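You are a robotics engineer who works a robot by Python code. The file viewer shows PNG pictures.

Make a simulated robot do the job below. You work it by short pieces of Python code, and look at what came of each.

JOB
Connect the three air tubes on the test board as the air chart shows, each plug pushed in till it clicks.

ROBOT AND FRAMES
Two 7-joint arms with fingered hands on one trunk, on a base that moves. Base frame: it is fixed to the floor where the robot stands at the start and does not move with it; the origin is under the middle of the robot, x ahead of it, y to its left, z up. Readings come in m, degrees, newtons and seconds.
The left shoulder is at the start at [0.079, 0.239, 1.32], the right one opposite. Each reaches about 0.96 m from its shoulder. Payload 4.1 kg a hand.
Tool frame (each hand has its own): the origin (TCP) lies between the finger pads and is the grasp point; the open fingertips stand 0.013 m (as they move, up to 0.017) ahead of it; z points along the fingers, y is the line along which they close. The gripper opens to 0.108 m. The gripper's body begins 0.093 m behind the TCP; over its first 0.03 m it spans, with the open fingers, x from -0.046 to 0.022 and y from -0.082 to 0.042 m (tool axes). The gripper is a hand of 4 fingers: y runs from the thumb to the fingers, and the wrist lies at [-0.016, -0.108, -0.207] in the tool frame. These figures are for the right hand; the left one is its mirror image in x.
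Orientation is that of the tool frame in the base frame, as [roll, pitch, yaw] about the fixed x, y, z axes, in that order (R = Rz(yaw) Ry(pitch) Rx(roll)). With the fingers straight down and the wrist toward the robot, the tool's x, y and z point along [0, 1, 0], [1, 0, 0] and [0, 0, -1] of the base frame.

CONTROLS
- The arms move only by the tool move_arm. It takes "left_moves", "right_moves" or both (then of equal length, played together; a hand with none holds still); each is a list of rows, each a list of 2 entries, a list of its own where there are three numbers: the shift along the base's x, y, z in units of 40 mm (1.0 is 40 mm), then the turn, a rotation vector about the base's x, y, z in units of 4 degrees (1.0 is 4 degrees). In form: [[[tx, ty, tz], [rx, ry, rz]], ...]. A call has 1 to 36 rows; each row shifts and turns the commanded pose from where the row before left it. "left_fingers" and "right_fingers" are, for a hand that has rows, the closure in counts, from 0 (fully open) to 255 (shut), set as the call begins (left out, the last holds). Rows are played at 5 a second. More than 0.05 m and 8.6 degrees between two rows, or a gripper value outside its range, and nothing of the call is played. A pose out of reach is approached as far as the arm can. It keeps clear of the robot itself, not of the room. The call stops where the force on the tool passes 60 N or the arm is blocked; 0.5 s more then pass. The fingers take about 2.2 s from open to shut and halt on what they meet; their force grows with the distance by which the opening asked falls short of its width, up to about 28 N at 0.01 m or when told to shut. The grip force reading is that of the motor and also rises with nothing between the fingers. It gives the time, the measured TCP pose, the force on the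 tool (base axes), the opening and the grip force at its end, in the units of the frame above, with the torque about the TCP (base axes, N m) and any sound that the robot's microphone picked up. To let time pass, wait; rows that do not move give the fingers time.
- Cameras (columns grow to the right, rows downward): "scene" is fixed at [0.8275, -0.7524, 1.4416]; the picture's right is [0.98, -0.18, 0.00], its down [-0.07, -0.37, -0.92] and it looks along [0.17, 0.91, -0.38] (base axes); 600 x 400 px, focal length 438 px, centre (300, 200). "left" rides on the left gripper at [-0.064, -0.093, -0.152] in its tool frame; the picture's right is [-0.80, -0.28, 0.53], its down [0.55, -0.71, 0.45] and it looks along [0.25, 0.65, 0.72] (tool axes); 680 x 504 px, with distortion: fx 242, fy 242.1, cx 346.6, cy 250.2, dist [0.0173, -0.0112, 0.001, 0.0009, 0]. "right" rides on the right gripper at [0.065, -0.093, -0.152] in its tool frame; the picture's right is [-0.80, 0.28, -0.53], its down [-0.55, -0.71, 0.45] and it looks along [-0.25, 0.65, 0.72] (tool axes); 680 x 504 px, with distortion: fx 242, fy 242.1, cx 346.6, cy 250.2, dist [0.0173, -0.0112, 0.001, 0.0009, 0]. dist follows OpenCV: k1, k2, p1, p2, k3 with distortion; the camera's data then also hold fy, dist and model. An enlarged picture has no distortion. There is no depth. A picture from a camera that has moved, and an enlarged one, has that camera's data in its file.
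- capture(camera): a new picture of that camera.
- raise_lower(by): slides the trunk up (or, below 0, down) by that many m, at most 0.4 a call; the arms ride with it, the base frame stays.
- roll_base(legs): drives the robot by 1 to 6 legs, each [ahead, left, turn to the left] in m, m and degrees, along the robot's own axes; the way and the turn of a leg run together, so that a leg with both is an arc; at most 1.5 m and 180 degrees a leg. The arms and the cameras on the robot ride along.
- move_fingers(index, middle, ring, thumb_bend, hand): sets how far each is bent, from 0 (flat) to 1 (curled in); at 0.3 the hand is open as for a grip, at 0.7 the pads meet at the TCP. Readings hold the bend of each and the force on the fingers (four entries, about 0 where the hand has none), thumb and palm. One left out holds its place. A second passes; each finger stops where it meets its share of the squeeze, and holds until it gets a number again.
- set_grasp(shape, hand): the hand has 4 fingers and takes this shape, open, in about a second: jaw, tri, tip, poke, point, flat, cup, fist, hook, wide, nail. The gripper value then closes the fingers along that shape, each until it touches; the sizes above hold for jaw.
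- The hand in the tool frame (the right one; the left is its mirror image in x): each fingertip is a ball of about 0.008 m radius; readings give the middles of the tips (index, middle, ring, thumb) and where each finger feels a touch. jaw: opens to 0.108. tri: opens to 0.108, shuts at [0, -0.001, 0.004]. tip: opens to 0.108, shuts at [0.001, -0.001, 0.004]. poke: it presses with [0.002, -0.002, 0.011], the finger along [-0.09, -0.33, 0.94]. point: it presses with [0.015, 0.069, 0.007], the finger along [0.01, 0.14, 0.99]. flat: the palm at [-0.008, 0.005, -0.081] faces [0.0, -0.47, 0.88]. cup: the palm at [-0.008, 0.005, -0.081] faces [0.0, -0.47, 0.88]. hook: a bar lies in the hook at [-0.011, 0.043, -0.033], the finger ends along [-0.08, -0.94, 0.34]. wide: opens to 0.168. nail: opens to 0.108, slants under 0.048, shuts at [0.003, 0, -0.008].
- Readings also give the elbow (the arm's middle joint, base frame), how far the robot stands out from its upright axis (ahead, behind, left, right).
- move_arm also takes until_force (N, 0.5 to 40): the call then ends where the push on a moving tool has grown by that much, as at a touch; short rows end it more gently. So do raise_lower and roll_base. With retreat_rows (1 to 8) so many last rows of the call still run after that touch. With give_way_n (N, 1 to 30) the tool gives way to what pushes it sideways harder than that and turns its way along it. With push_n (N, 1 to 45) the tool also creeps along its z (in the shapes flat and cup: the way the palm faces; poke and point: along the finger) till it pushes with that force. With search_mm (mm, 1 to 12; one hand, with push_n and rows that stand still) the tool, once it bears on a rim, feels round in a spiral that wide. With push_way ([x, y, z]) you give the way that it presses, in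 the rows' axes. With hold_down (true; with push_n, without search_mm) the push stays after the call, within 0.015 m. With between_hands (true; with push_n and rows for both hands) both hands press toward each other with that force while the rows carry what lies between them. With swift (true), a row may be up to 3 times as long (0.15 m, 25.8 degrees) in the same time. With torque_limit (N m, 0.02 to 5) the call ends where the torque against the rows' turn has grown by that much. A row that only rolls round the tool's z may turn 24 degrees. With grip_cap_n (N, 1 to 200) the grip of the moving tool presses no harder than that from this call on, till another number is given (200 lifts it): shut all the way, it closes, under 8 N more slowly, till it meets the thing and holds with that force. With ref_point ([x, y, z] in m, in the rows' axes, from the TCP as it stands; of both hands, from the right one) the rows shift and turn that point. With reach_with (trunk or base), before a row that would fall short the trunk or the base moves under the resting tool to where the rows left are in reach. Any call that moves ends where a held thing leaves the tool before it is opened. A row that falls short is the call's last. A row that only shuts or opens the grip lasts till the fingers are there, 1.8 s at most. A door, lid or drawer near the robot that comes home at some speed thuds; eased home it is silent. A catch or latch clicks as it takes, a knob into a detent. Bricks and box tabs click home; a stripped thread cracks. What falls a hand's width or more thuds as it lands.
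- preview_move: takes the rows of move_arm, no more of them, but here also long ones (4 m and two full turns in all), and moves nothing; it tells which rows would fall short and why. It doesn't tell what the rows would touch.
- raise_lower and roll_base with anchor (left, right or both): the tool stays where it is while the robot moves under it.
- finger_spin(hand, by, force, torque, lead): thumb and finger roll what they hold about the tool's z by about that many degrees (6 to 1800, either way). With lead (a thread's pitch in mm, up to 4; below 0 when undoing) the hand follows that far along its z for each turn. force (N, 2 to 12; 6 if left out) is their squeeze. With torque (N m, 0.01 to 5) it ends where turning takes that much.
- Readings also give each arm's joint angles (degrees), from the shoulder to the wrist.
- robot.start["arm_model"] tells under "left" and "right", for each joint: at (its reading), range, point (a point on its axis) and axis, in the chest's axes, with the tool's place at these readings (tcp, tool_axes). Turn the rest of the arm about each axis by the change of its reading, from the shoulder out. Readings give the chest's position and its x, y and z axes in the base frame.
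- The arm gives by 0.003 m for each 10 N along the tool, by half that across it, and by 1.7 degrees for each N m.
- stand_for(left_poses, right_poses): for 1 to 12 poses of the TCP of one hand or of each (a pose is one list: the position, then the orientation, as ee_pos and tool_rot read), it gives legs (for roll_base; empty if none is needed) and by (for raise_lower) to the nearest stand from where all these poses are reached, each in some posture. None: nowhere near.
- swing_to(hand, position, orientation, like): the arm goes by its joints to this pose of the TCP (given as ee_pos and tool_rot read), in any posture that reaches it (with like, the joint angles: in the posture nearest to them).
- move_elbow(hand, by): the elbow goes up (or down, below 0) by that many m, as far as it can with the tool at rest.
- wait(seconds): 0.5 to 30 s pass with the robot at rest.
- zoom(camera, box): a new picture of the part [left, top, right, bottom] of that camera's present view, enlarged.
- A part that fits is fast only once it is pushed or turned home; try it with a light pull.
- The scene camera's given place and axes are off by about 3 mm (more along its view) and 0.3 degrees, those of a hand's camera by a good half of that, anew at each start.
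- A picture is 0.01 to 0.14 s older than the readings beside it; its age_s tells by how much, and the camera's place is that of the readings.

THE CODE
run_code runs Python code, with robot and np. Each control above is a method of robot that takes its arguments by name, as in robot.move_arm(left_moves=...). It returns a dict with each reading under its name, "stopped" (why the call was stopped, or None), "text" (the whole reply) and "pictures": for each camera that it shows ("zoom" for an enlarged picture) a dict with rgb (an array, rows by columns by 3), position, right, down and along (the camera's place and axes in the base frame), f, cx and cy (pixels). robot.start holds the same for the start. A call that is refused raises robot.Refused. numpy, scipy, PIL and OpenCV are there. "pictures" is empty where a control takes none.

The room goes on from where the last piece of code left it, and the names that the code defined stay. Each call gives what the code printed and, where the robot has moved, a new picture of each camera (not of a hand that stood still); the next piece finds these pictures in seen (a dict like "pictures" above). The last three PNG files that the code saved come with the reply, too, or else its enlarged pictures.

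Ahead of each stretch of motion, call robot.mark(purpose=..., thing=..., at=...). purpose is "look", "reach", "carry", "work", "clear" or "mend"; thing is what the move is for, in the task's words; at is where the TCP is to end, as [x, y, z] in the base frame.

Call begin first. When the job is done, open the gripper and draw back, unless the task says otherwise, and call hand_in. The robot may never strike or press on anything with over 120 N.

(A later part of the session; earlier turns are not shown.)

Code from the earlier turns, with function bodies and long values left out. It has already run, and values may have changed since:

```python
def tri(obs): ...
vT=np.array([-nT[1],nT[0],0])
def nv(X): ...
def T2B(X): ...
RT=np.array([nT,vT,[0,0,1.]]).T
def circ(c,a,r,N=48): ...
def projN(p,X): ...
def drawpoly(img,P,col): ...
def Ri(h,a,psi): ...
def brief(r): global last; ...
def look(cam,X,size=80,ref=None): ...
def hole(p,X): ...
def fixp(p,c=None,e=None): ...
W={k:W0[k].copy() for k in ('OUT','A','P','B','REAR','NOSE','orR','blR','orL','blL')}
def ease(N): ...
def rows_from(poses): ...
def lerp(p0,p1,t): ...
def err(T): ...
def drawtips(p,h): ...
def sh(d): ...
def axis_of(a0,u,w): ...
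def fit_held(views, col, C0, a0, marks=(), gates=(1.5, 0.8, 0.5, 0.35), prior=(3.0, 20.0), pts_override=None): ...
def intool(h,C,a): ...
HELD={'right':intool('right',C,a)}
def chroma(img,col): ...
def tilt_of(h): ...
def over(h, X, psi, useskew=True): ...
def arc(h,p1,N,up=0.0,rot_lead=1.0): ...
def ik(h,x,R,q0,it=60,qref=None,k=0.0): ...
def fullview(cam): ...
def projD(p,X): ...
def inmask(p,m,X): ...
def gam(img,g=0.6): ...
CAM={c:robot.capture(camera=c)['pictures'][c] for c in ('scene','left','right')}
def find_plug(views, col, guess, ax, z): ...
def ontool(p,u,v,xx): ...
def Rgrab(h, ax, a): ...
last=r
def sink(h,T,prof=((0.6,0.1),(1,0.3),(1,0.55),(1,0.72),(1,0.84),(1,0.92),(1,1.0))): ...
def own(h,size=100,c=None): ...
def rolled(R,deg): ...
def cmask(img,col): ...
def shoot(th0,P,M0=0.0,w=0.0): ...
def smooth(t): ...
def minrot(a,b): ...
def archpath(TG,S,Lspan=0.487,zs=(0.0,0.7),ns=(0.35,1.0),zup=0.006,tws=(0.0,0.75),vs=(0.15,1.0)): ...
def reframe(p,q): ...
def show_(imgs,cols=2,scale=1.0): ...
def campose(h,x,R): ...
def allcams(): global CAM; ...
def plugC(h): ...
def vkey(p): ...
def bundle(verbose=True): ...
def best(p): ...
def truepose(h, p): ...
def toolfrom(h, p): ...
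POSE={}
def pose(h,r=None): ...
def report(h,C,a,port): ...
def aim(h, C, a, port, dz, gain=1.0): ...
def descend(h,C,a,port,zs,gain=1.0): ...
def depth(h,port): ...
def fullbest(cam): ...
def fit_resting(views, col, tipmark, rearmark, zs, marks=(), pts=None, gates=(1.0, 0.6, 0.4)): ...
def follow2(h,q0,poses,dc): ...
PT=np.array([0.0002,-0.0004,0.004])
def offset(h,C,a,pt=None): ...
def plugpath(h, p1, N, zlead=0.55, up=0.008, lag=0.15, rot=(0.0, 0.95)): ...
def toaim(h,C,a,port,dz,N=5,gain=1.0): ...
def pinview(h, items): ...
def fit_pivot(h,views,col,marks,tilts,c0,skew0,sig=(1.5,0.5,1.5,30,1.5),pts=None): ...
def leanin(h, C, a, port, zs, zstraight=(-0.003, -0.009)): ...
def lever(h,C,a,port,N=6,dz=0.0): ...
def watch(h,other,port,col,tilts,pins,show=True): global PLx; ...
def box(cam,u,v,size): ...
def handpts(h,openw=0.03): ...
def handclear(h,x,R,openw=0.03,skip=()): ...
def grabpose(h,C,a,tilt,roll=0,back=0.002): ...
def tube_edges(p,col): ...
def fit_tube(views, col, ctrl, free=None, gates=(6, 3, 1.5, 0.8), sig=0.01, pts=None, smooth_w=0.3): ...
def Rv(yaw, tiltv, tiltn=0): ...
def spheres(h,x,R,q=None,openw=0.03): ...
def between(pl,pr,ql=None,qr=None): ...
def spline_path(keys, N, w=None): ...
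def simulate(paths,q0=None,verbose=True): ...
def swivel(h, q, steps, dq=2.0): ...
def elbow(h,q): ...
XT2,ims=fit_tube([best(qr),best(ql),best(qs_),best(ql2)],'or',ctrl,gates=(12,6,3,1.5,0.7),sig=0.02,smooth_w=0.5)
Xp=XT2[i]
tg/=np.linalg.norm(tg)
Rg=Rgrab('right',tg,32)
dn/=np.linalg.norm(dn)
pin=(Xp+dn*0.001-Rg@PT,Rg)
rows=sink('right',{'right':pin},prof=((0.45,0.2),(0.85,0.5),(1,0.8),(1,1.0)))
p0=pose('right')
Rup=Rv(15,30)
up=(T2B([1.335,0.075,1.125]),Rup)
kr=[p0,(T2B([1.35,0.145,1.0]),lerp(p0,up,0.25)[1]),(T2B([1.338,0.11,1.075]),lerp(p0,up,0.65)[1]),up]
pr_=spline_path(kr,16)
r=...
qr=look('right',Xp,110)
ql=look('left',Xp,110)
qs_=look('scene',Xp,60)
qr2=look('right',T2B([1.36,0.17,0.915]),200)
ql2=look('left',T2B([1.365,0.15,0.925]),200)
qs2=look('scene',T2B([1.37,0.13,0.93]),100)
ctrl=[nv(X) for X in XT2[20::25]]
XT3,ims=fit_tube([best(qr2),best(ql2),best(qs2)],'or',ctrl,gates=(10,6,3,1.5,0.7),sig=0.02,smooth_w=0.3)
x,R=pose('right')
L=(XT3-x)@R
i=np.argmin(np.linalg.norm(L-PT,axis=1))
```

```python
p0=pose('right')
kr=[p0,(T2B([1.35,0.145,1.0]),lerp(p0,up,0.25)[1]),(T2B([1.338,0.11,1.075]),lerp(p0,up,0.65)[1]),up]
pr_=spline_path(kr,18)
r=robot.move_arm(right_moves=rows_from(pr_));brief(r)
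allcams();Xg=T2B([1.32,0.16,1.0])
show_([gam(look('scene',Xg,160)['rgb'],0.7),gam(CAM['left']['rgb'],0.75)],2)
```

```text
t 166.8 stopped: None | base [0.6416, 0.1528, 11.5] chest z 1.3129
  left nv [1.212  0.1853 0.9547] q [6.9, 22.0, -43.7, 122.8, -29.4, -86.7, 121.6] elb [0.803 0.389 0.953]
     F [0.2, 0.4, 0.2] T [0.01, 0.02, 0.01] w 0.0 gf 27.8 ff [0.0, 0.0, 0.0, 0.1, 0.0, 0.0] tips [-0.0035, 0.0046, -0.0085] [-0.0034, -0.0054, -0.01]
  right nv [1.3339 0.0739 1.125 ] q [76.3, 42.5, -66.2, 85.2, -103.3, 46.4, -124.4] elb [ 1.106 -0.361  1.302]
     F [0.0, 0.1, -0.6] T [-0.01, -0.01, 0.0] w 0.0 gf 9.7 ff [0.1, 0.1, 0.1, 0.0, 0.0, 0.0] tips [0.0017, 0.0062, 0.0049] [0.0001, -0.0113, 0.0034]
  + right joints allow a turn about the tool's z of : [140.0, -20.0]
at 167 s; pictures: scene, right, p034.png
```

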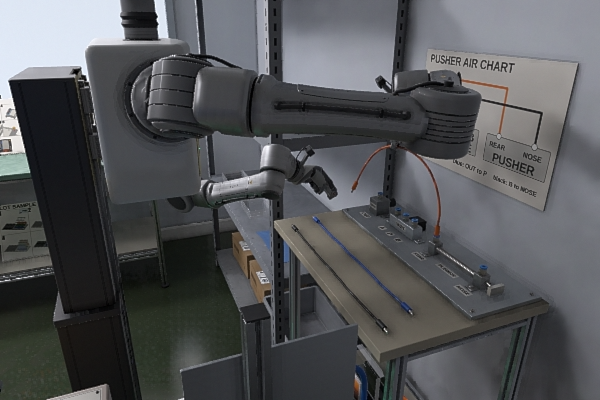

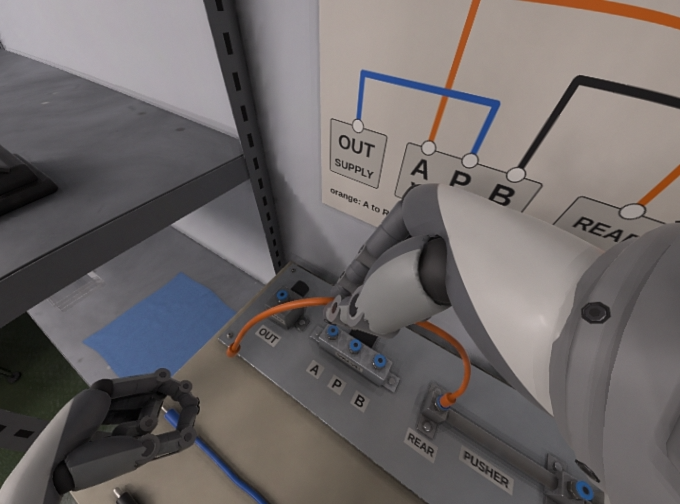

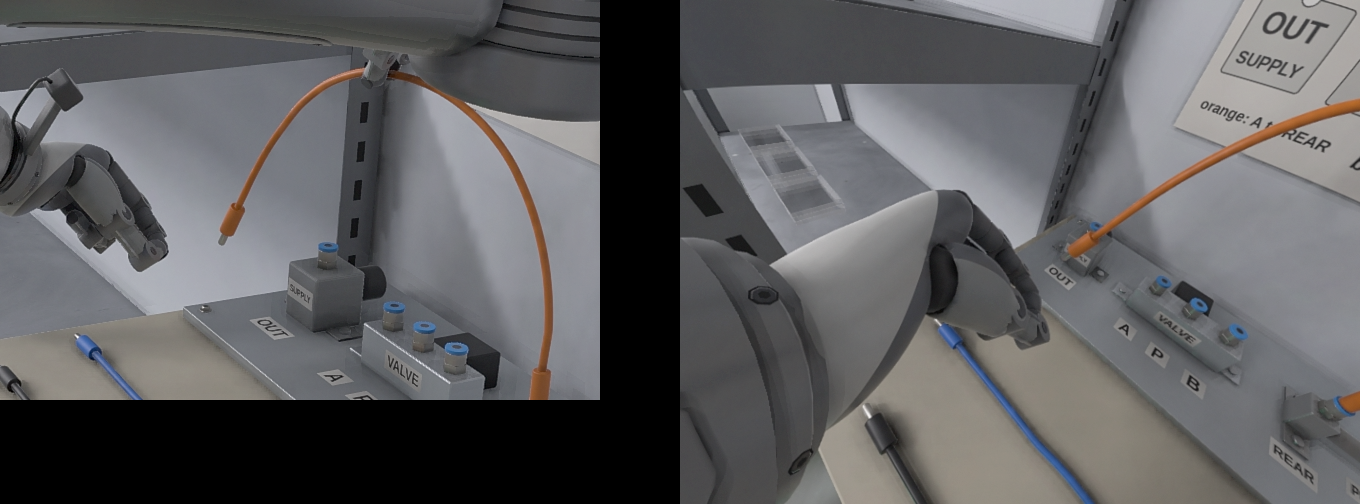

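```python
Xg,e=tri([(fixp(dict(CAM['left'],cam='left')),403,244),(fixp(dict(CAM['right'],cam='right')),233,349),(fixp(dict(CAM['scene'],cam='scene')),355,186)]);print(nv(Xg),e)
robot.mark(purpose='reach',thing='loose orange plug',at=[float(v) for v in Xg])
brief(robot.set_grasp(shape='tip',hand='left'))
def hang(col,Xg,a0,pl=('A','P','B'),pr=('OUT','A','P','B'),cams=('left','right','scene'),sz=(80,80,60),gates=(4,2,1,0.6,0.4),marks=()):
    allcams();V=[]
    for c,s in zip(('left','right','scene'),sz):
        if c not in cams: continue
        q=look(c,Xg,s)
        if c!='scene':
            pinview(c,[(k,look(c,W[k],70)) for k in (pl if c=='left' else pr)]);POSE[c]=(last,toolfrom(c,q))
        V.append(best(q))
    C,a,ims=fit_held(V,col,Xg,a0,marks=marks,gates=gates,prior=(6,40))
    print('plug',nv(C),'axis',np.round(nv(a),3),'pitch',round(np.degrees(np.arcsin(-a[2])),1))
    return C,a,ims,V
a0=T2B([-0.2,0.38,-0.9]);a0/=np.linalg.norm(a0)
C,a,ims,V=hang('or',Xg,a0);show_(ims,3,0.95)
```

```text
[1.2789 0.189  0.9762] [1.2, 1.0, 1.2]
t 167.7 stopped: None | base [0.6416, 0.1528, 11.5] chest z 1.3129
  left nv [1.212  0.1853 0.9548] q [6.9, 22.0, -43.7, 122.8, -29.4, -86.7, 121.6] elb [0.803 0.389 0.953]
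     F [-0.3, 0.3, -0.3] T [0.02, -0.01, -0.02] w 0.1021 gf 0.1 ff [0.0, 0.0, 0.0, 0.0, 0.0, 0.0] tips [-0.0001, 0.0546, 0.0045] [0.0066, -0.0537, 0.0043]
  right nv [1.334  0.0737 1.125 ] q [76.3, 42.5, -66.2, 85.2, -103.3, 46.4, -124.4] elb [ 1.106 -0.361  1.302]
     F [0.0, -0.1, -0.6] T [-0.02, 0.0, 0.0] w 0.0 gf 10.1 ff [0.1, 0.0, 0.0, 0.0, 0.1, 0.0] tips [0.0017, 0.0062, 0.0049] [0.0001, -0.0113, 0.0034]
left pinned by ['A', 'P', 'B'] [-0.75 -0.08 -0.05 -0.04  0.08 -0.02]
right pinned by ['OUT', 'A', 'P', 'B'] [-0.46 -0.66  0.3  -0.1   0.07  0.  ]
plug [1.2758 0.1875 0.9774] axis [-0.131  0.403 -0.906] pitch 64.9
at 168 s; pictures: scene, left, p035.png
```

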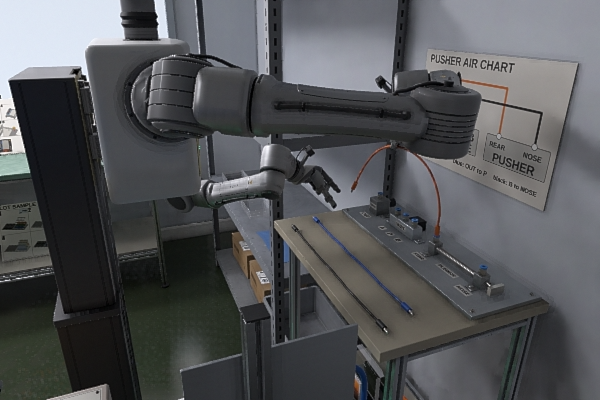

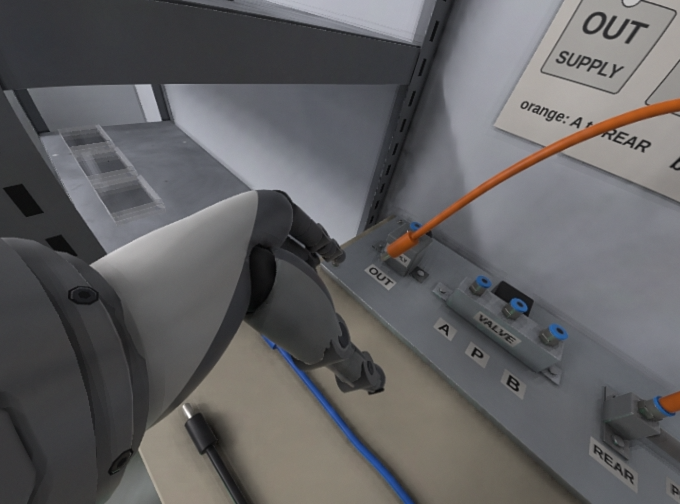

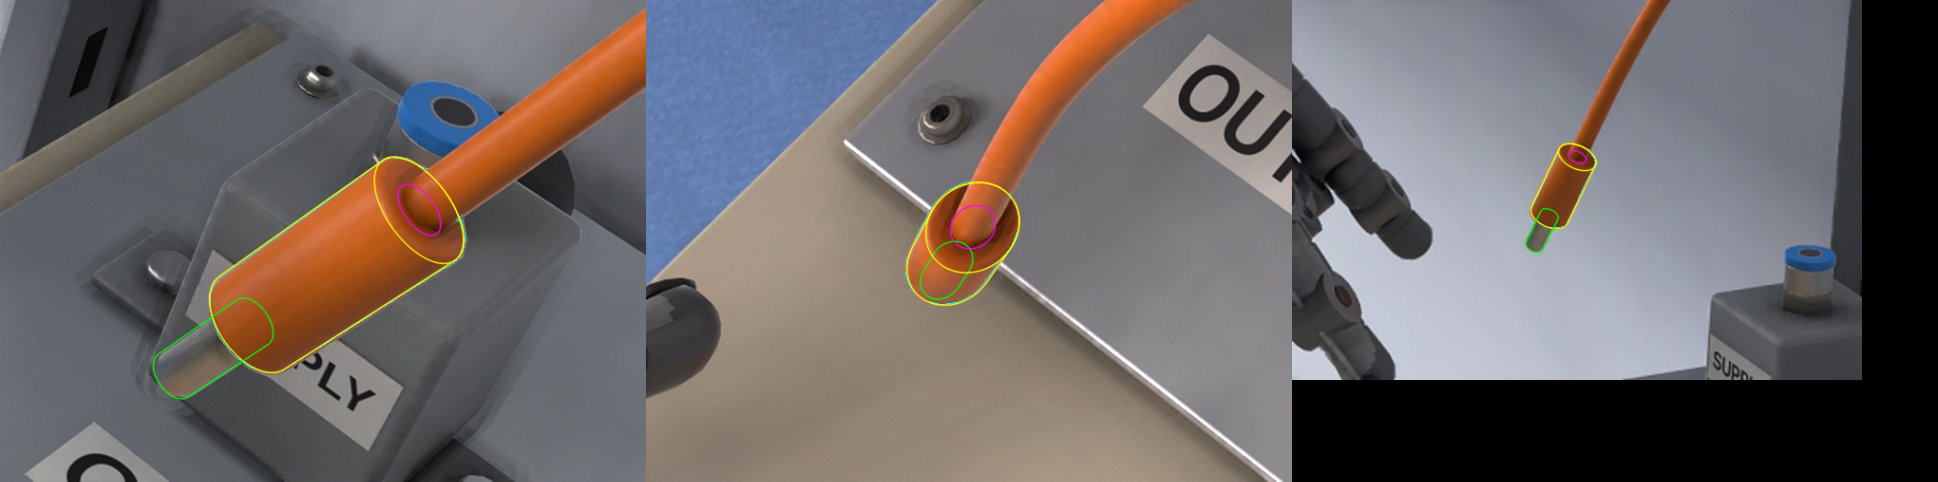

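```python
CH,aH=C,a
def gpose(h,C,a,tilt,psi,back=0.002):
    R=minrot(np.array([0,0,-1.]),a)@RT@Ri(h,tilt,psi);return C-a*back-R@PT,R
for tl,psi in ((45,30),(40,30),(35,30),(40,40),(35,40)):
    g=gpose('left',CH,aH,tl,psi);pre=(g[0]-g[1][:,2]*0.012-(g[1][:,2]-aH*(aH@g[1][:,2]))*0.02,g[1])
    print('tilt',tl,'psi',psi,'fingers',np.round(nv(g[1][:,2]),2),'y',np.round(nv(g[1][:,1]),2),'pre',np.round(nv(pre[0]),3))
    pl_=spline_path([pose('left'),pre,g],12);qs=simulate({'left':pl_})
    gA=gpose('left',W['A']+[0,0,0.04],np.array([0,0,-1.]),tl,psi);rA=(T2B([1.386,0.055,1.11]),Rv(10,22))
    qs=simulate({'left':[lerp(g,gA,t) for t in ease(10)],'right':[lerp(pose('right'),rA,t) for t in ease(10)]},{'left':qs['left'][-1],'right':last['right_joint angles']})
```

```text
tilt 45 psi 30 fingers [ 0.5  -0.02 -0.86] y [0.52 0.81 0.28] pre [1.256 0.193 0.998]
left end q [  24.   19.  -47.  111.  -28. -105.  105.] arm (0.047, 'rpost') hand (0.07, 'shelf', 41) max dq 4.0
between ((0.067, 52, 18), 12)
left end q [ 29.  12. -40.  92. -22. -80. 124.] arm (0.042, 'rpost') hand (0.033, 'ports', 12) max dq 3.2
right end q [  80.   39.  -69.   76. -107.   50. -126.] arm (0.128, 'wall') hand (0.068, 'wall', 6) max dq 1.2
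between ((0.027, 52, 18), 10)
tilt 40 psi 30 fingers [ 0.56 -0.07 -0.82] y [0.52 0.81 0.28] pre [1.254 0.195 0.997]
left end q [  22.   21.  -47.  113.  -30. -100.  108.] arm (0.052, 'rpost') hand (0.068, 'shelf', 41) max dq 3.1
between ((0.081, 52, 18), 12)
left end q [ 27.  13. -41.  92. -25. -75. 128.] arm (0.044, 'rpost') hand (0.033, 'ports', 12) max dq 3.2
right end q [  80.   39.  -69.   76. -107.   50. -126.] arm (0.128, 'wall') hand (0.068, 'wall', 6) max dq 1.2
between ((0.041, 52, 18), 10)
tilt 35 psi 30 fingers [ 0.62 -0.12 -0.78] y [0.52 0.81 0.28] pre [1.253 0.196 0.997]
left end q [ 20.  22. -47. 114. -33. -94. 111.] arm (0.056, 'rpost') hand (0.066, 'shelf', 41) max dq 2.2
between ((0.095, 52, 18), 12)
left end q [ 25.  13. -41.  92. -29. -71. 134.] arm (0.047, 'rpost') hand (0.033, 'ports', 12) max dq 3.1
right end q [  80.   39.  -69.   76. -107.   50. -126.] arm (0.128, 'wall') hand (0.068, 'wall', 6) max dq 1.2
between ((0.056, 52, 18), 10)
tilt 40 psi 40 fingers [ 0.48 -0.17 -0.86] y [0.66 0.72 0.22] pre [1.257 0.198 0.999]
left end q [ 22.  26. -46. 117. -20. -95. 103.] arm (0.032, 'rpost') hand (0.057, 'shelf', 41) max dq 3.4
between ((0.09, 52, 18), 12)
left end q [ 26.  17. -40.  96. -18. -67. 121.] arm (0.022, 'rpost') hand (0.033, 'ports', 12) max dq 3.7
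right end q [  80.   39.  -69.   76. -107.   50. -126.] arm (0.128, 'wall') hand (0.068, 'wall', 6) max dq 1.2
between ((0.056, 52, 18), 10)
tilt 35 psi 40 fingers [ 0.53 -0.23 -0.81] y [0.66 0.72 0.22] pre [1.256 0.2   0.998]
left end q [ 20.  27. -45. 118. -22. -89. 107.] arm (0.035, 'rpost') hand (0.053, 'shelf', 41) max dq 2.8
between ((0.104, 52, 18), 12)
left end q [ 24.  17. -40.  95. -22. -62. 126.] arm (0.024, 'rpost') hand (0.033, 'ports', 12) max dq 3.6
right end q [  80.   39.  -69.   76. -107.   50. -126.] arm (0.128, 'wall') hand (0.068, 'wall', 6) max dq 1.2
between ((0.07, 52, 18), 10)
at 168 s; pictures: none, as the robot has not moved
```

```python
PT=np.array([0.0,-0.0004,0.0037])
g=gpose('left',CH,aH,38,32);perp=g[1][:,2]-aH*(aH@g[1][:,2]);perp/=np.linalg.norm(perp)
pre=(g[0]-perp*0.022-g[1][:,2]*0.006,g[1])
pl_=spline_path([pose('left'),pre,g],13,w=[0.68,0.32]);qs=simulate({'left':pl_})
robot.mark(purpose='reach',thing='loose orange plug',at=[float(v) for v in g[0]])
r=robot.move_arm(left_moves=rows_from(pl_),left_fingers=197);brief(r)
def tipsmid(h):
    t=np.array(last[h+'_fingertips']);return (t[0]+t[3])/2
C,a,ims,V=hang('or',CH,aH,pl=('OUT','A','P','B'),sz=(100,80,60),gates=(2,1,0.6,0.4))
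print('moved',nv(C-CH)*1000);intool('left',C,a);offset('left',C,a);show_(ims,3,0.95)
```

```text
left end q [ 21.  22. -47. 114. -29. -96. 108.] arm (0.05, 'rpost') hand (0.066, 'shelf', 41) max dq 2.6
between ((0.088, 52, 18), 13)
t 170.8 stopped: None | base [0.6416, 0.1528, 11.5] chest z 1.3137
  left nv [1.2748 0.187  0.9836] q [20.9, 22.3, -47.0, 114.1, -29.5, -96.3, 108.7] elb [0.892 0.378 0.982]
     F [-0.2, 0.3, -0.4] T [-0.02, 0.04, 0.01] w 0.0221 gf 0.1 ff [0.0, 0.1, 0.0, 0.0, 0.0, 0.1] tips [0.0009, 0.0185, 0.0048] [0.0016, -0.0209, 0.0035]
  right nv [1.3341 0.0736 1.1251] q [76.3, 42.5, -66.3, 85.4, -103.4, 46.3, -124.3] elb [ 1.103 -0.362  1.301]
     F [0.3, 0.0, 0.4] T [-0.06, -0.04, -0.01] w 0.0 gf 9.7 ff [0.0, 0.0, 0.0, 0.1, 0.1, 0.0] tips [0.0017, 0.0062, 0.0049] [0.0001, -0.0113, 0.0034]
  + left joints allow a turn about the tool's z of : [360.0, -50.0]
left pinned by ['OUT', 'A', 'P', 'B'] [-0.94 -0.16 -0.34 -0.01  0.13 -0.01]
right pinned by ['OUT', 'A', 'P', 'B'] [-0.47 -0.64  0.27 -0.1   0.07  0.01]
plug [1.2755 0.1877 0.9773] axis [-0.131  0.408 -0.904] pitch 64.6
moved [-0.2587  0.2562 -0.0072]
left plug in tool: centre [ 1.8 -0.4  5.2] axis [0.791 0.005 0.612] tilt 37.8 skew 0.3
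left pinch from plug centre: along stem -2.4, across -0.0, deeper -0.1 mm
at 171 s; pictures: scene, left, p036.png
```

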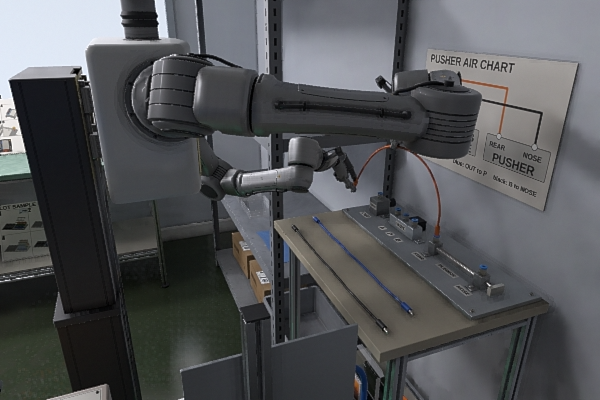

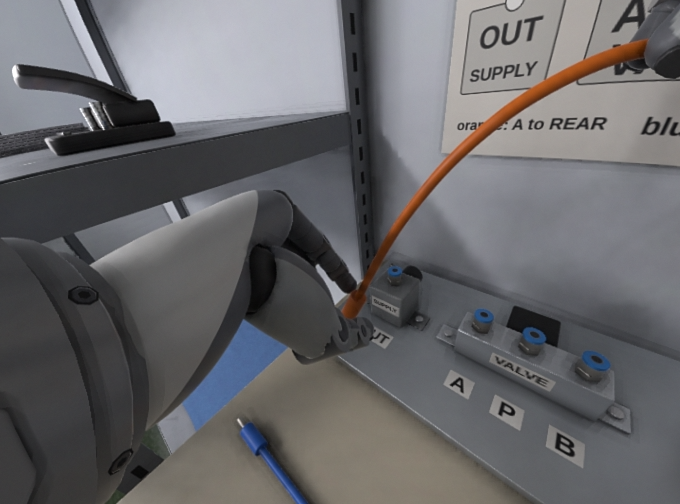

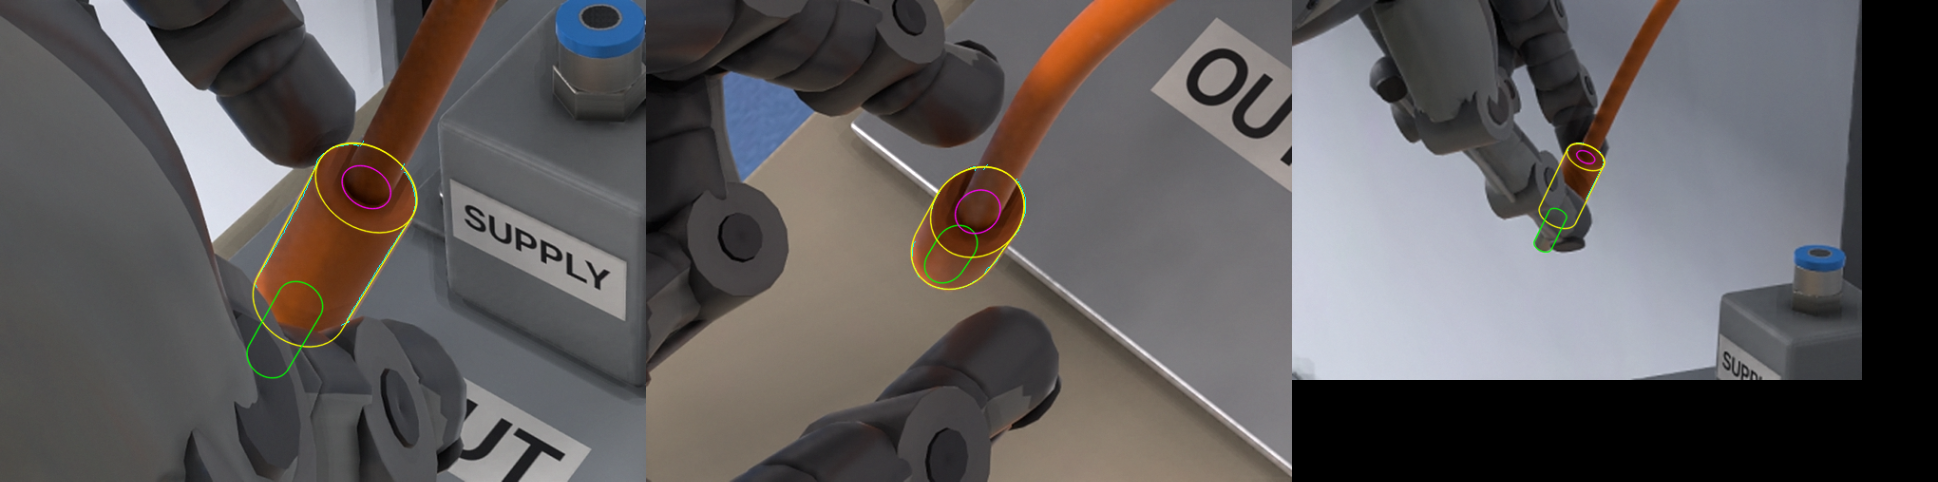

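```python
CH,aH=C,a
r=robot.move_arm(left_moves=[sh([0,0,0])]*2,left_fingers=255,grip_cap_n=200);brief(r)
C,a,ims,V=hang('or',CH,aH,pl=('OUT','A','P','B'),sz=(100,80,60),gates=(2,1,0.6,0.4))
print('moved',nv(C-CH)*1000);HELD['left']=intool('left',C,a);offset('left',C,a,tipsmid('left'));show_(ims,3,0.95)
```

```text
t 172.1 stopped: None | base [0.6416, 0.1528, 11.5] chest z 1.3137
  left nv [1.2755 0.1871 0.9835] q [21.0, 22.3, -47.0, 114.1, -29.5, -96.4, 108.6] elb [0.893 0.379 0.984]
     F [0.4, -0.1, -0.5] T [-0.01, 0.01, -0.01] w 0.0063 gf 28.6 ff [26.8, 0.0, 0.0, 0.1, 26.7, 0.0] tips [-0.001, 0.0099, 0.0039] [-0.0005, -0.0118, 0.0029]
  right nv [1.334  0.0737 1.125 ] q [76.3, 42.5, -66.3, 85.4, -103.4, 46.3, -124.3] elb [ 1.103 -0.362  1.301]
     F [-0.5, 0.7, -0.8] T [0.0, 0.01, -0.03] w 0.0 gf 10.4 ff [0.0, 0.1, 0.0, 0.0, 0.0, 0.0] tips [0.0017, 0.0062, 0.0049] [0.0001, -0.0113, 0.0034]
  + left_mean force : [-0.02, -0.17, 0.07]
  + left_touch : [[-0.0002, 0.0064, 0.0036], None, None, [-0.0007, -0.0072, 0.0028]]
  + right_mean force : [0.12, 0.06, -0.36]
  + left joints allow a turn about the tool's z of : [360.0, -50.0]
left pinned by ['OUT', 'A', 'P', 'B'] [-0.23 -0.22 -1.03 -0.07  0.13 -0.01]
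right pinned by ['OUT', 'A', 'P', 'B'] [-0.46 -0.66  0.29 -0.1   0.07  0.01]
plug [1.2756 0.1873 0.9778] axis [-0.124  0.389 -0.913] pitch 65.9
moved [ 0.1206 -0.4218  0.4976]
left plug in tool: centre [ 2.2 -0.3  6.2] axis [ 0.779 -0.008  0.626] tilt 38.8 skew -0.4
left pinch from plug centre: along stem -4.0, across -0.6, deeper -0.4 mm
at 172 s; pictures: scene, left, p037.png
```

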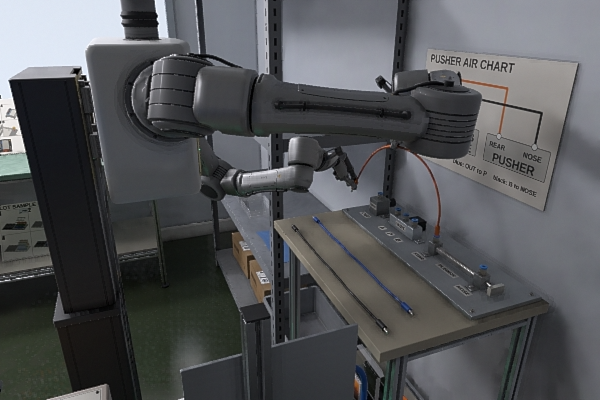

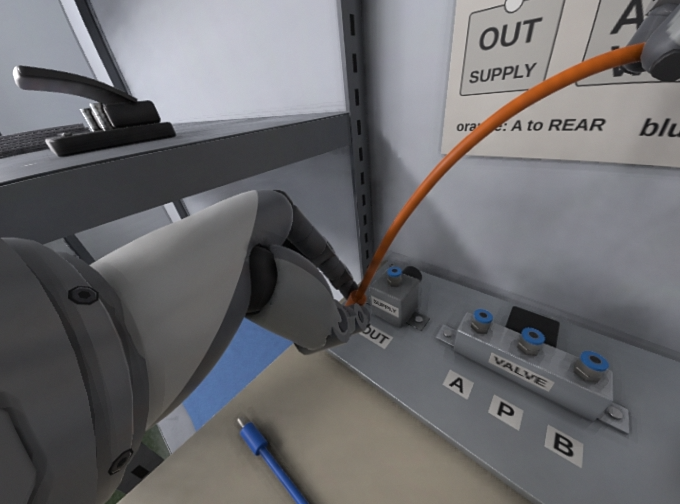

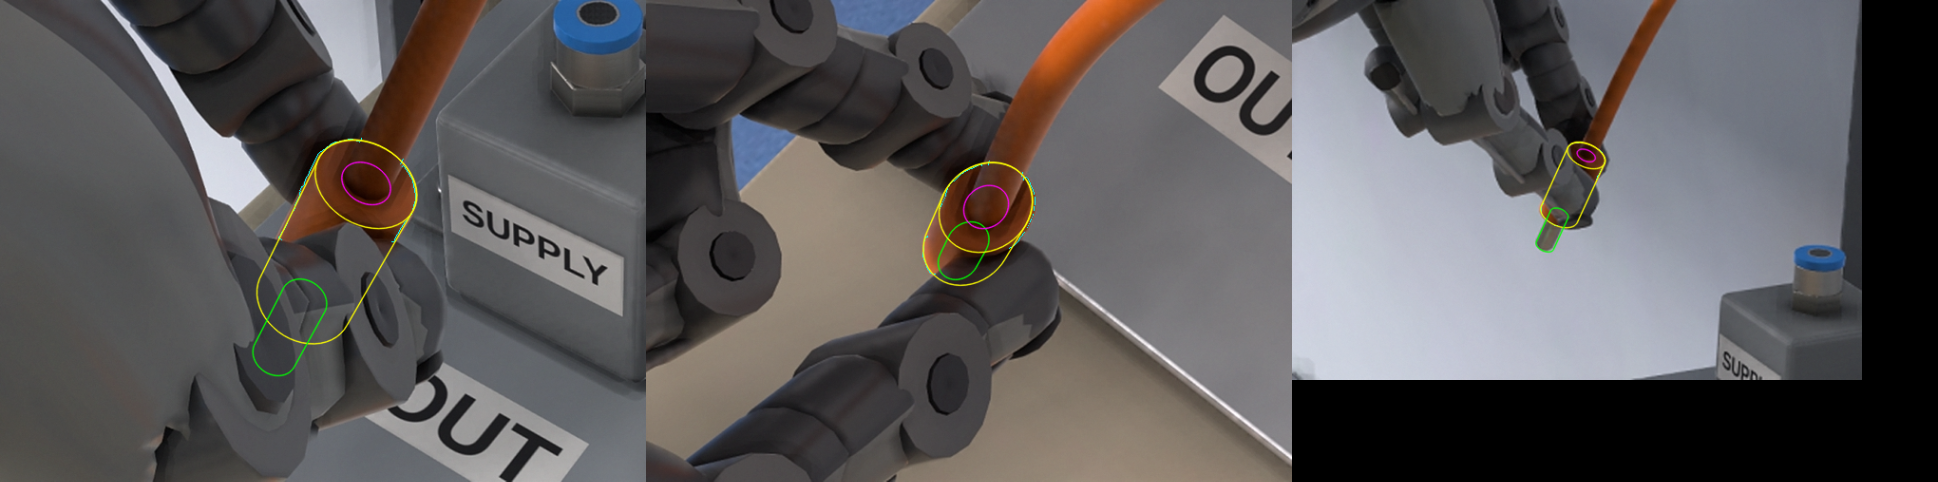

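```python
tA=aim('left',C,a,'A',0.009);rA=(T2B([1.386,0.05,1.112]),Rv(10,22))
N=14
p0=pose('left');c=HELD['left'][0];C0=p0[0]+p0[1]@c;C1=tA[0]+tA[1]@c;pl_=[]
for t in ease(N):
    R=lerp(p0,tA,min(1,t/0.9))[1];f=np.sin(np.pi/2*min(1,t/0.92));f=0.5*f+0.5*min(1,t/0.92)
    Cc=np.r_[C0[:2]+f*(C1-C0)[:2],C0[2]+(C1-C0)[2]*t**1.6];pl_.append((Cc-R@c,R))
pr_=[lerp(pose('right'),rA,t) for t in ease(N)]
qs=simulate({'left':pl_,'right':pr_})
print([round(float(np.linalg.norm(p[0]+p[1]@c-q[0])),3) for p,q in zip(pl_,pr_)])
robot.mark(purpose='carry',thing='orange plug to port A',at=[float(v) for v in tA[0]])
r=robot.move_arm(left_moves=rows_from(pl_),right_moves=rows_from(pr_));brief(r)
x,R=pose('left')
C,a,ims,V=hang('or',x+R@c,R@HELD['left'][1],pl=('OUT','P','B'),pr=('OUT','P','B'),sz=(100,80,50),gates=(2,1,0.6,0.4))
intool('left',C,a);report('left',C,a,'A');show_(ims,3,0.95)
```

```text
left end q [ 26.  14. -41.  92. -25. -72. 129.] arm (0.039, 'rpost') hand (0.029, 'ports', 12) max dq 2.6
right end q [  80.   40.  -69.   77. -106.   50. -126.] arm (0.129, 'wall') hand (0.068, 'wall', 6) max dq 0.8
between ((0.046, 52, 18), 9)
[0.195, 0.192, 0.188, 0.184, 0.179, 0.175, 0.172, 0.169, 0.168, 0.168, 0.169, 0.17, 0.171, 0.173, 0.174]
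t 176.2 stopped: None | base [0.6416, 0.1528, 11.5] chest z 1.3147
  left nv [1.3829 0.1155 0.9554] q [25.9, 13.6, -41.1, 92.4, -26.1, -71.5, 129.2] elb [0.927 0.324 0.988]
     F [-0.5, -0.5, -0.4] T [-0.01, -0.03, -0.01] w 0.0054 gf 28.0 ff [27.0, 0.0, 0.0, 0.0, 26.7, 0.1] tips [-0.001, 0.0099, 0.0039] [-0.0005, -0.0118, 0.0029]
  right nv [1.3852 0.0499 1.1127] q [79.6, 40.0, -69.1, 77.1, -106.8, 49.8, -125.3] elb [ 1.112 -0.341  1.312]
     F [0.1, -0.6, 0.4] T [0.02, -0.04, -0.01] w 0.0 gf 10.2 ff [0.0, 0.0, 0.0, 0.0, 0.0, 0.0] tips [0.0017, 0.0062, 0.0049] [0.0001, -0.0113, 0.0034]
  + left_touch : [[-0.0013, 0.0053, 0.0036], None, None, [-0.0005, -0.0056, 0.0036]]
  + left joints allow a turn about the tool's z of : [240.0, -100.0]
  + right joints allow a turn about the tool's z of : [110.0, -20.0]
Traceback (most recent call last):
  File "code119", line 13, in <module>
    C,a,ims,V=hang('or',x+R@c,R@HELD['left'][1],pl=('OUT','P','B'),pr=('OUT','P','B'),sz=(100,80,50),gates=(2,1,0.6,0.4))
              ~~~~^^^^^^^^^^^^^^^^^^^^^^^^^^^^^^^^^^^^^^^^^^^^^^^^^^^^^^^^^^^^^^^^^^^^^^^^^^^^^^^^^^^^^^^^^^^^^^^^^^^^^^^
  File "code115", line 10, in hang
    pinview(c,[(k,look(c,W[k],70)) for k in (pl if c=='left' else pr)]);POSE[c]=(last,toolfrom(c,q))
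    ~~~~~~~^^^^^^^^^^^^^^^^^^^^^^^^^^^^^^^^^^^^^^^^^^^^^^^^^^^^^^^^^^^^
  File "code88", line 5, in pinview
    ps=[(k,p,hole(fixp(p),W[k])) for k,p in items];ps=[(k,p,hh[0]) for k,p,hh in ps if hh is not None and hh[2]<60]
             ~~~~^^^^^^^^^^^^^^
  File "code25", line 43, in hole
    for c,h_ in zip(cs,hi[0]):
                       ~~^^^
TypeError: 'NoneType' object is not subscriptable
at 177 s; pictures: scene, right, left, 528_zoom.png, 529_zoom.png, 530_zoom.png
```

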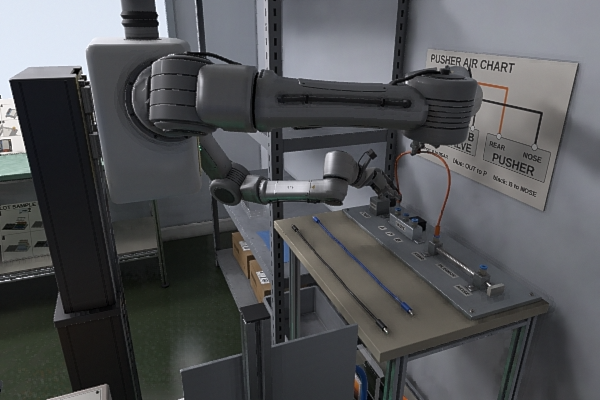

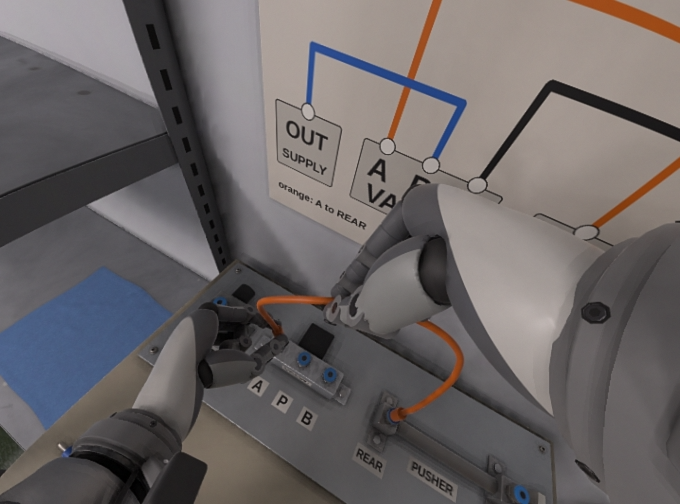

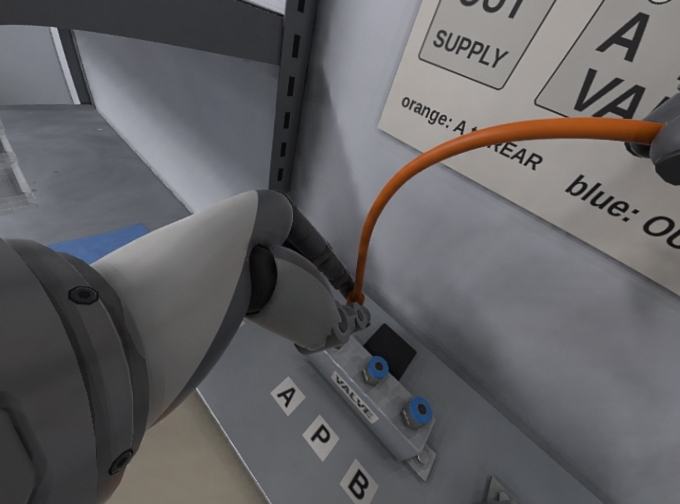

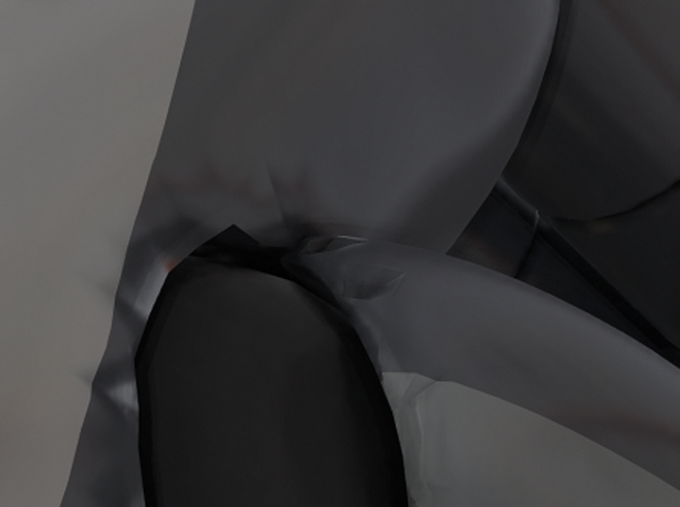

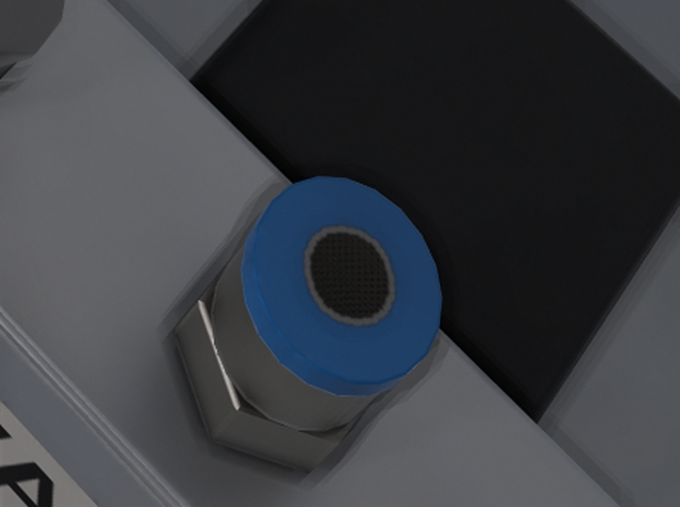

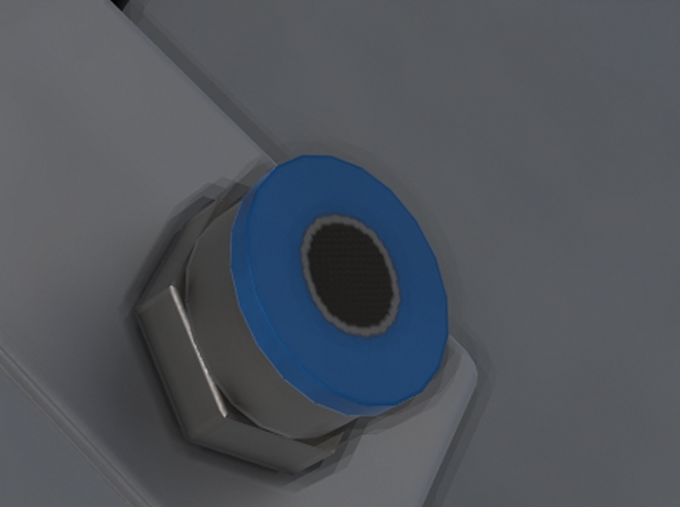

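```python
_hole=hole
def hole(p,X):
    try: return _hole(p,X)
    except Exception: return None
x,R=pose('left')
C,a,ims,V=hang('or',x+R@c,R@HELD['left'][1],pl=('P','B'),pr=('P','B','NOSE'),sz=(100,80,40),gates=(2,1,0.6,0.4))
intool('left',C,a);report('left',C,a,'A')
drawpoly(ims[2],projN(V[2],np.array([W['A'],W['A']+[0,0,0.05]]))-0.5,(255,0,0));drawpoly(ims[2],projN(V[2],circ(W['A'],[0,0,1],0.0037))-0.5,(255,0,0))
show_(ims+[gam(v['rgb'],0.65) for v in V],3,0.95)
```

```text
left pinned by ['P', 'B'] [ 0.15  0.36  0.21  0.04 -0.03  0.01]
right pinned by ['P', 'B', 'NOSE'] [ 0.06  0.06  0.18 -0.02 -0.03  0.1 ]
plug [1.3865 0.1123 0.9491] axis [ 0.116 -0.118 -0.986] pitch 80.5
left plug in tool: centre [ 2.2 -0.6  6.5] axis [ 0.671 -0.048  0.74 ] tilt 47.8 skew -2.7
left tip - port (n,v,z mm) [ 2.9 -2.9  9. ] axis [ 0.116 -0.118 -0.986] lean deg 9.5
at 182 s; pictures: p038.png
```

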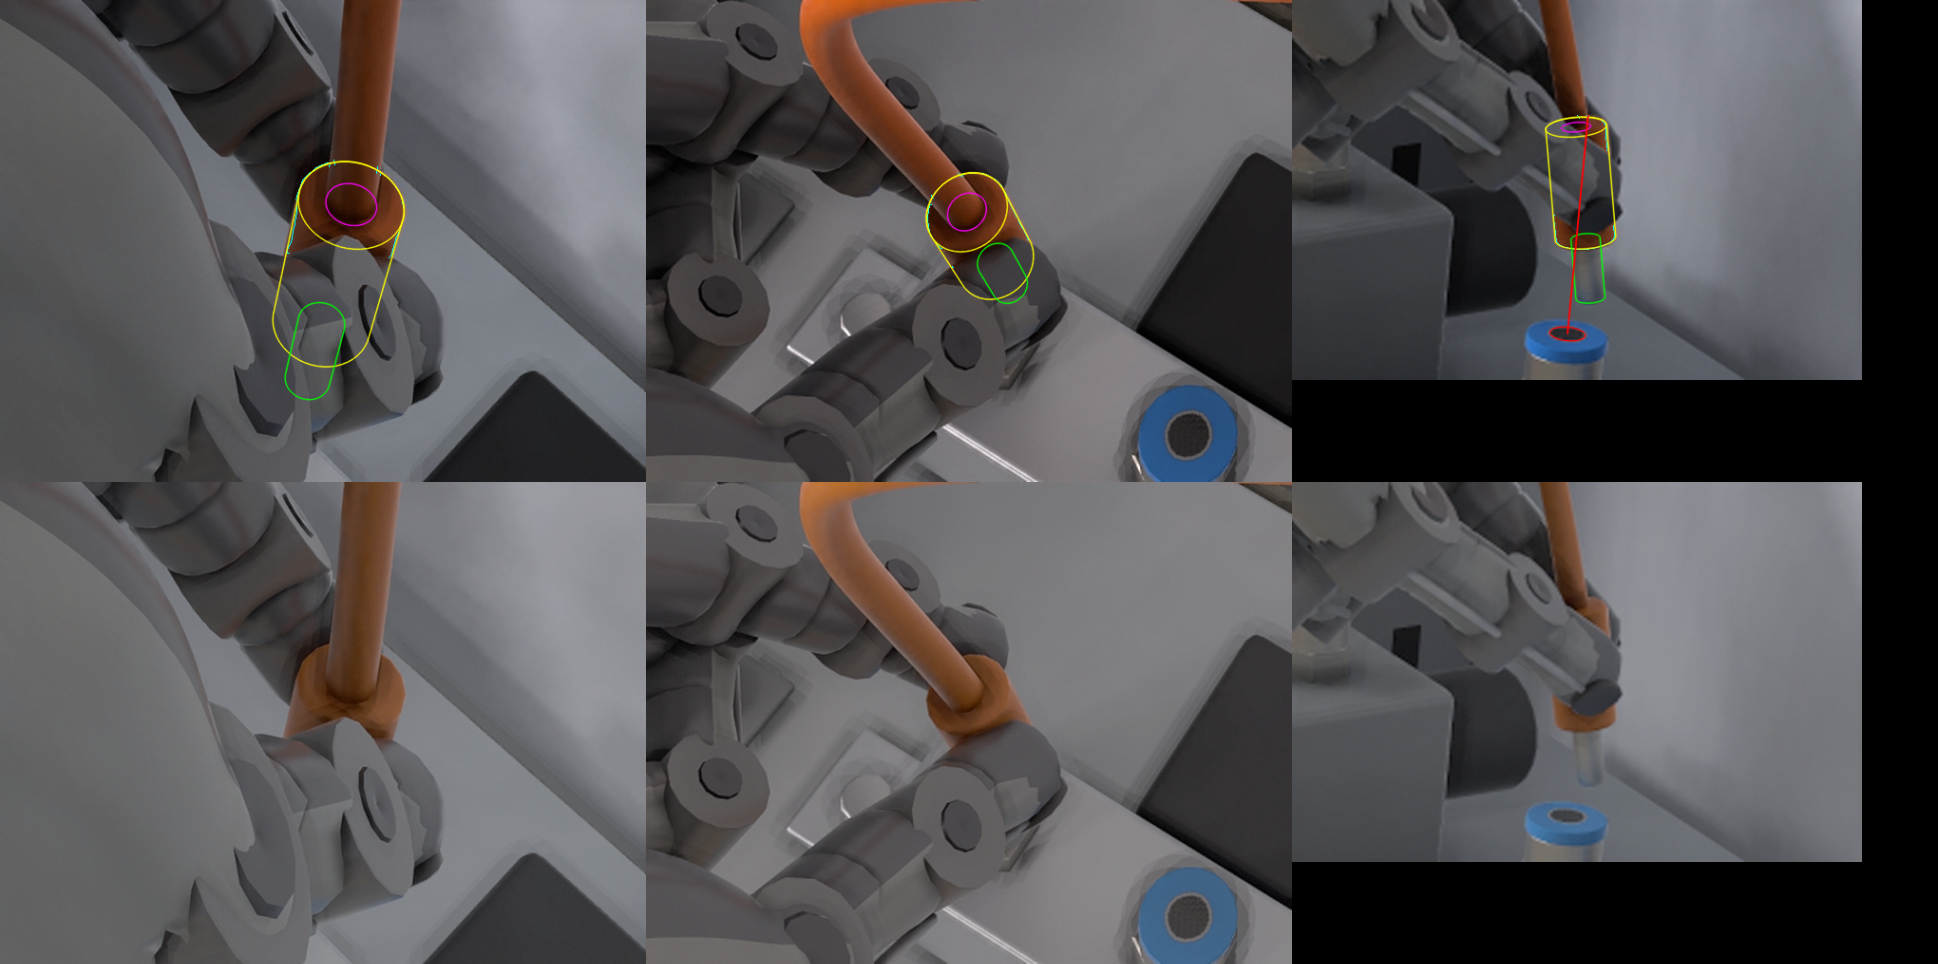

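```python
HELD['left']=intool('left',C,a)
robot.mark(purpose='work',thing='push the orange plug into port A',at=[float(v) for v in pose('left')[0]+[0,0,-0.0225]])
rows=leanin('left',C,a,'A',(0.006,0.0035,0.001,-0.001,-0.0025))
r=robot.move_arm(left_moves=rows,until_force=3);brief(r)
def look_held(h,col,port,pl,pr,sz=(100,80,40),cams=('left','right','scene'),show=True):
    x,R=pose(h);C,a,ims,V=hang(col,x+R@HELD[h][0],R@HELD[h][1],pl=pl,pr=pr,sz=sz,cams=cams,gates=(2,1,0.6,0.4))
    HELD[h]=intool(h,C,a);report(h,C,a,port)
    for im,v in zip(ims,V):
        if v['cam']!=h: drawpoly(im,projN(v,np.array([W[port],W[port]+[0,0,0.05]]))-0.5,(255,0,0));drawpoly(im,projN(v,circ(W[port],[0,0,1],0.0037))-0.5,(255,0,0))
    if show: show_(ims+[gam(v['rgb'],0.65) for v in V],len(V),0.95)
    return C,a
C,a=look_held('left','or','A',('P','B'),('P','B','NOSE'))
```

```text
left plug in tool: centre [ 2.2 -0.6  6.5] axis [ 0.671 -0.048  0.74 ] tilt 47.8 skew -2.7
t 183.2 stopped: None | base [0.6416, 0.1528, 11.5] chest z 1.3148
  left nv [1.3801 0.1185 0.9437] q [25.2, 14.3, -41.8, 91.8, -26.5, -70.4, 130.6] elb [0.925 0.322 0.985]
     F [-1.3, -1.0, 1.8] T [0.0, 0.01, 0.01] w 0.006 gf 28.4 ff [27.3, 0.1, 0.0, 0.1, 28.4, 0.0] tips [-0.001, 0.0099, 0.0039] [-0.0005, -0.0118, 0.0029]
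  right nv [1.3851 0.0497 1.1126] q [79.6, 40.0, -69.1, 77.0, -106.8, 49.8, -125.3] elb [ 1.112 -0.341  1.312]
     F [-0.2, 0.4, -0.8] T [0.0, -0.03, -0.03] w 0.0 gf 10.0 ff [0.0, 0.1, 0.0, 0.1, 0.0, 0.1] tips [0.0017, 0.0062, 0.0049] [0.0001, -0.0113, 0.0034]
  + left_touch : [[-0.0006, 0.0052, 0.0043], None, None, [-0.0011, -0.0067, 0.0031]]
  + left joints allow a turn about the tool's z of : [240.0, -100.0]
left pinned by ['P', 'B'] [-0.51 -0.16 -0.35 -0.02  0.07 -0.01]
right pinned by ['P', 'B', 'NOSE'] [ 0.03  0.04  0.21 -0.03 -0.02  0.09]
plug [1.3834 0.1154 0.9381] axis [ 0.122 -0.108 -0.987] pitch 80.6
left plug in tool: centre [ 2.2 -0.7  6.5] axis [ 0.67  -0.035  0.741] tilt 47.9 skew -2.0
left tip - port (n,v,z mm) [-0.   0.5 -2. ] axis [ 0.122 -0.108 -0.987] lean deg 9.4
at 183 s; pictures: scene, left, p039.png
```

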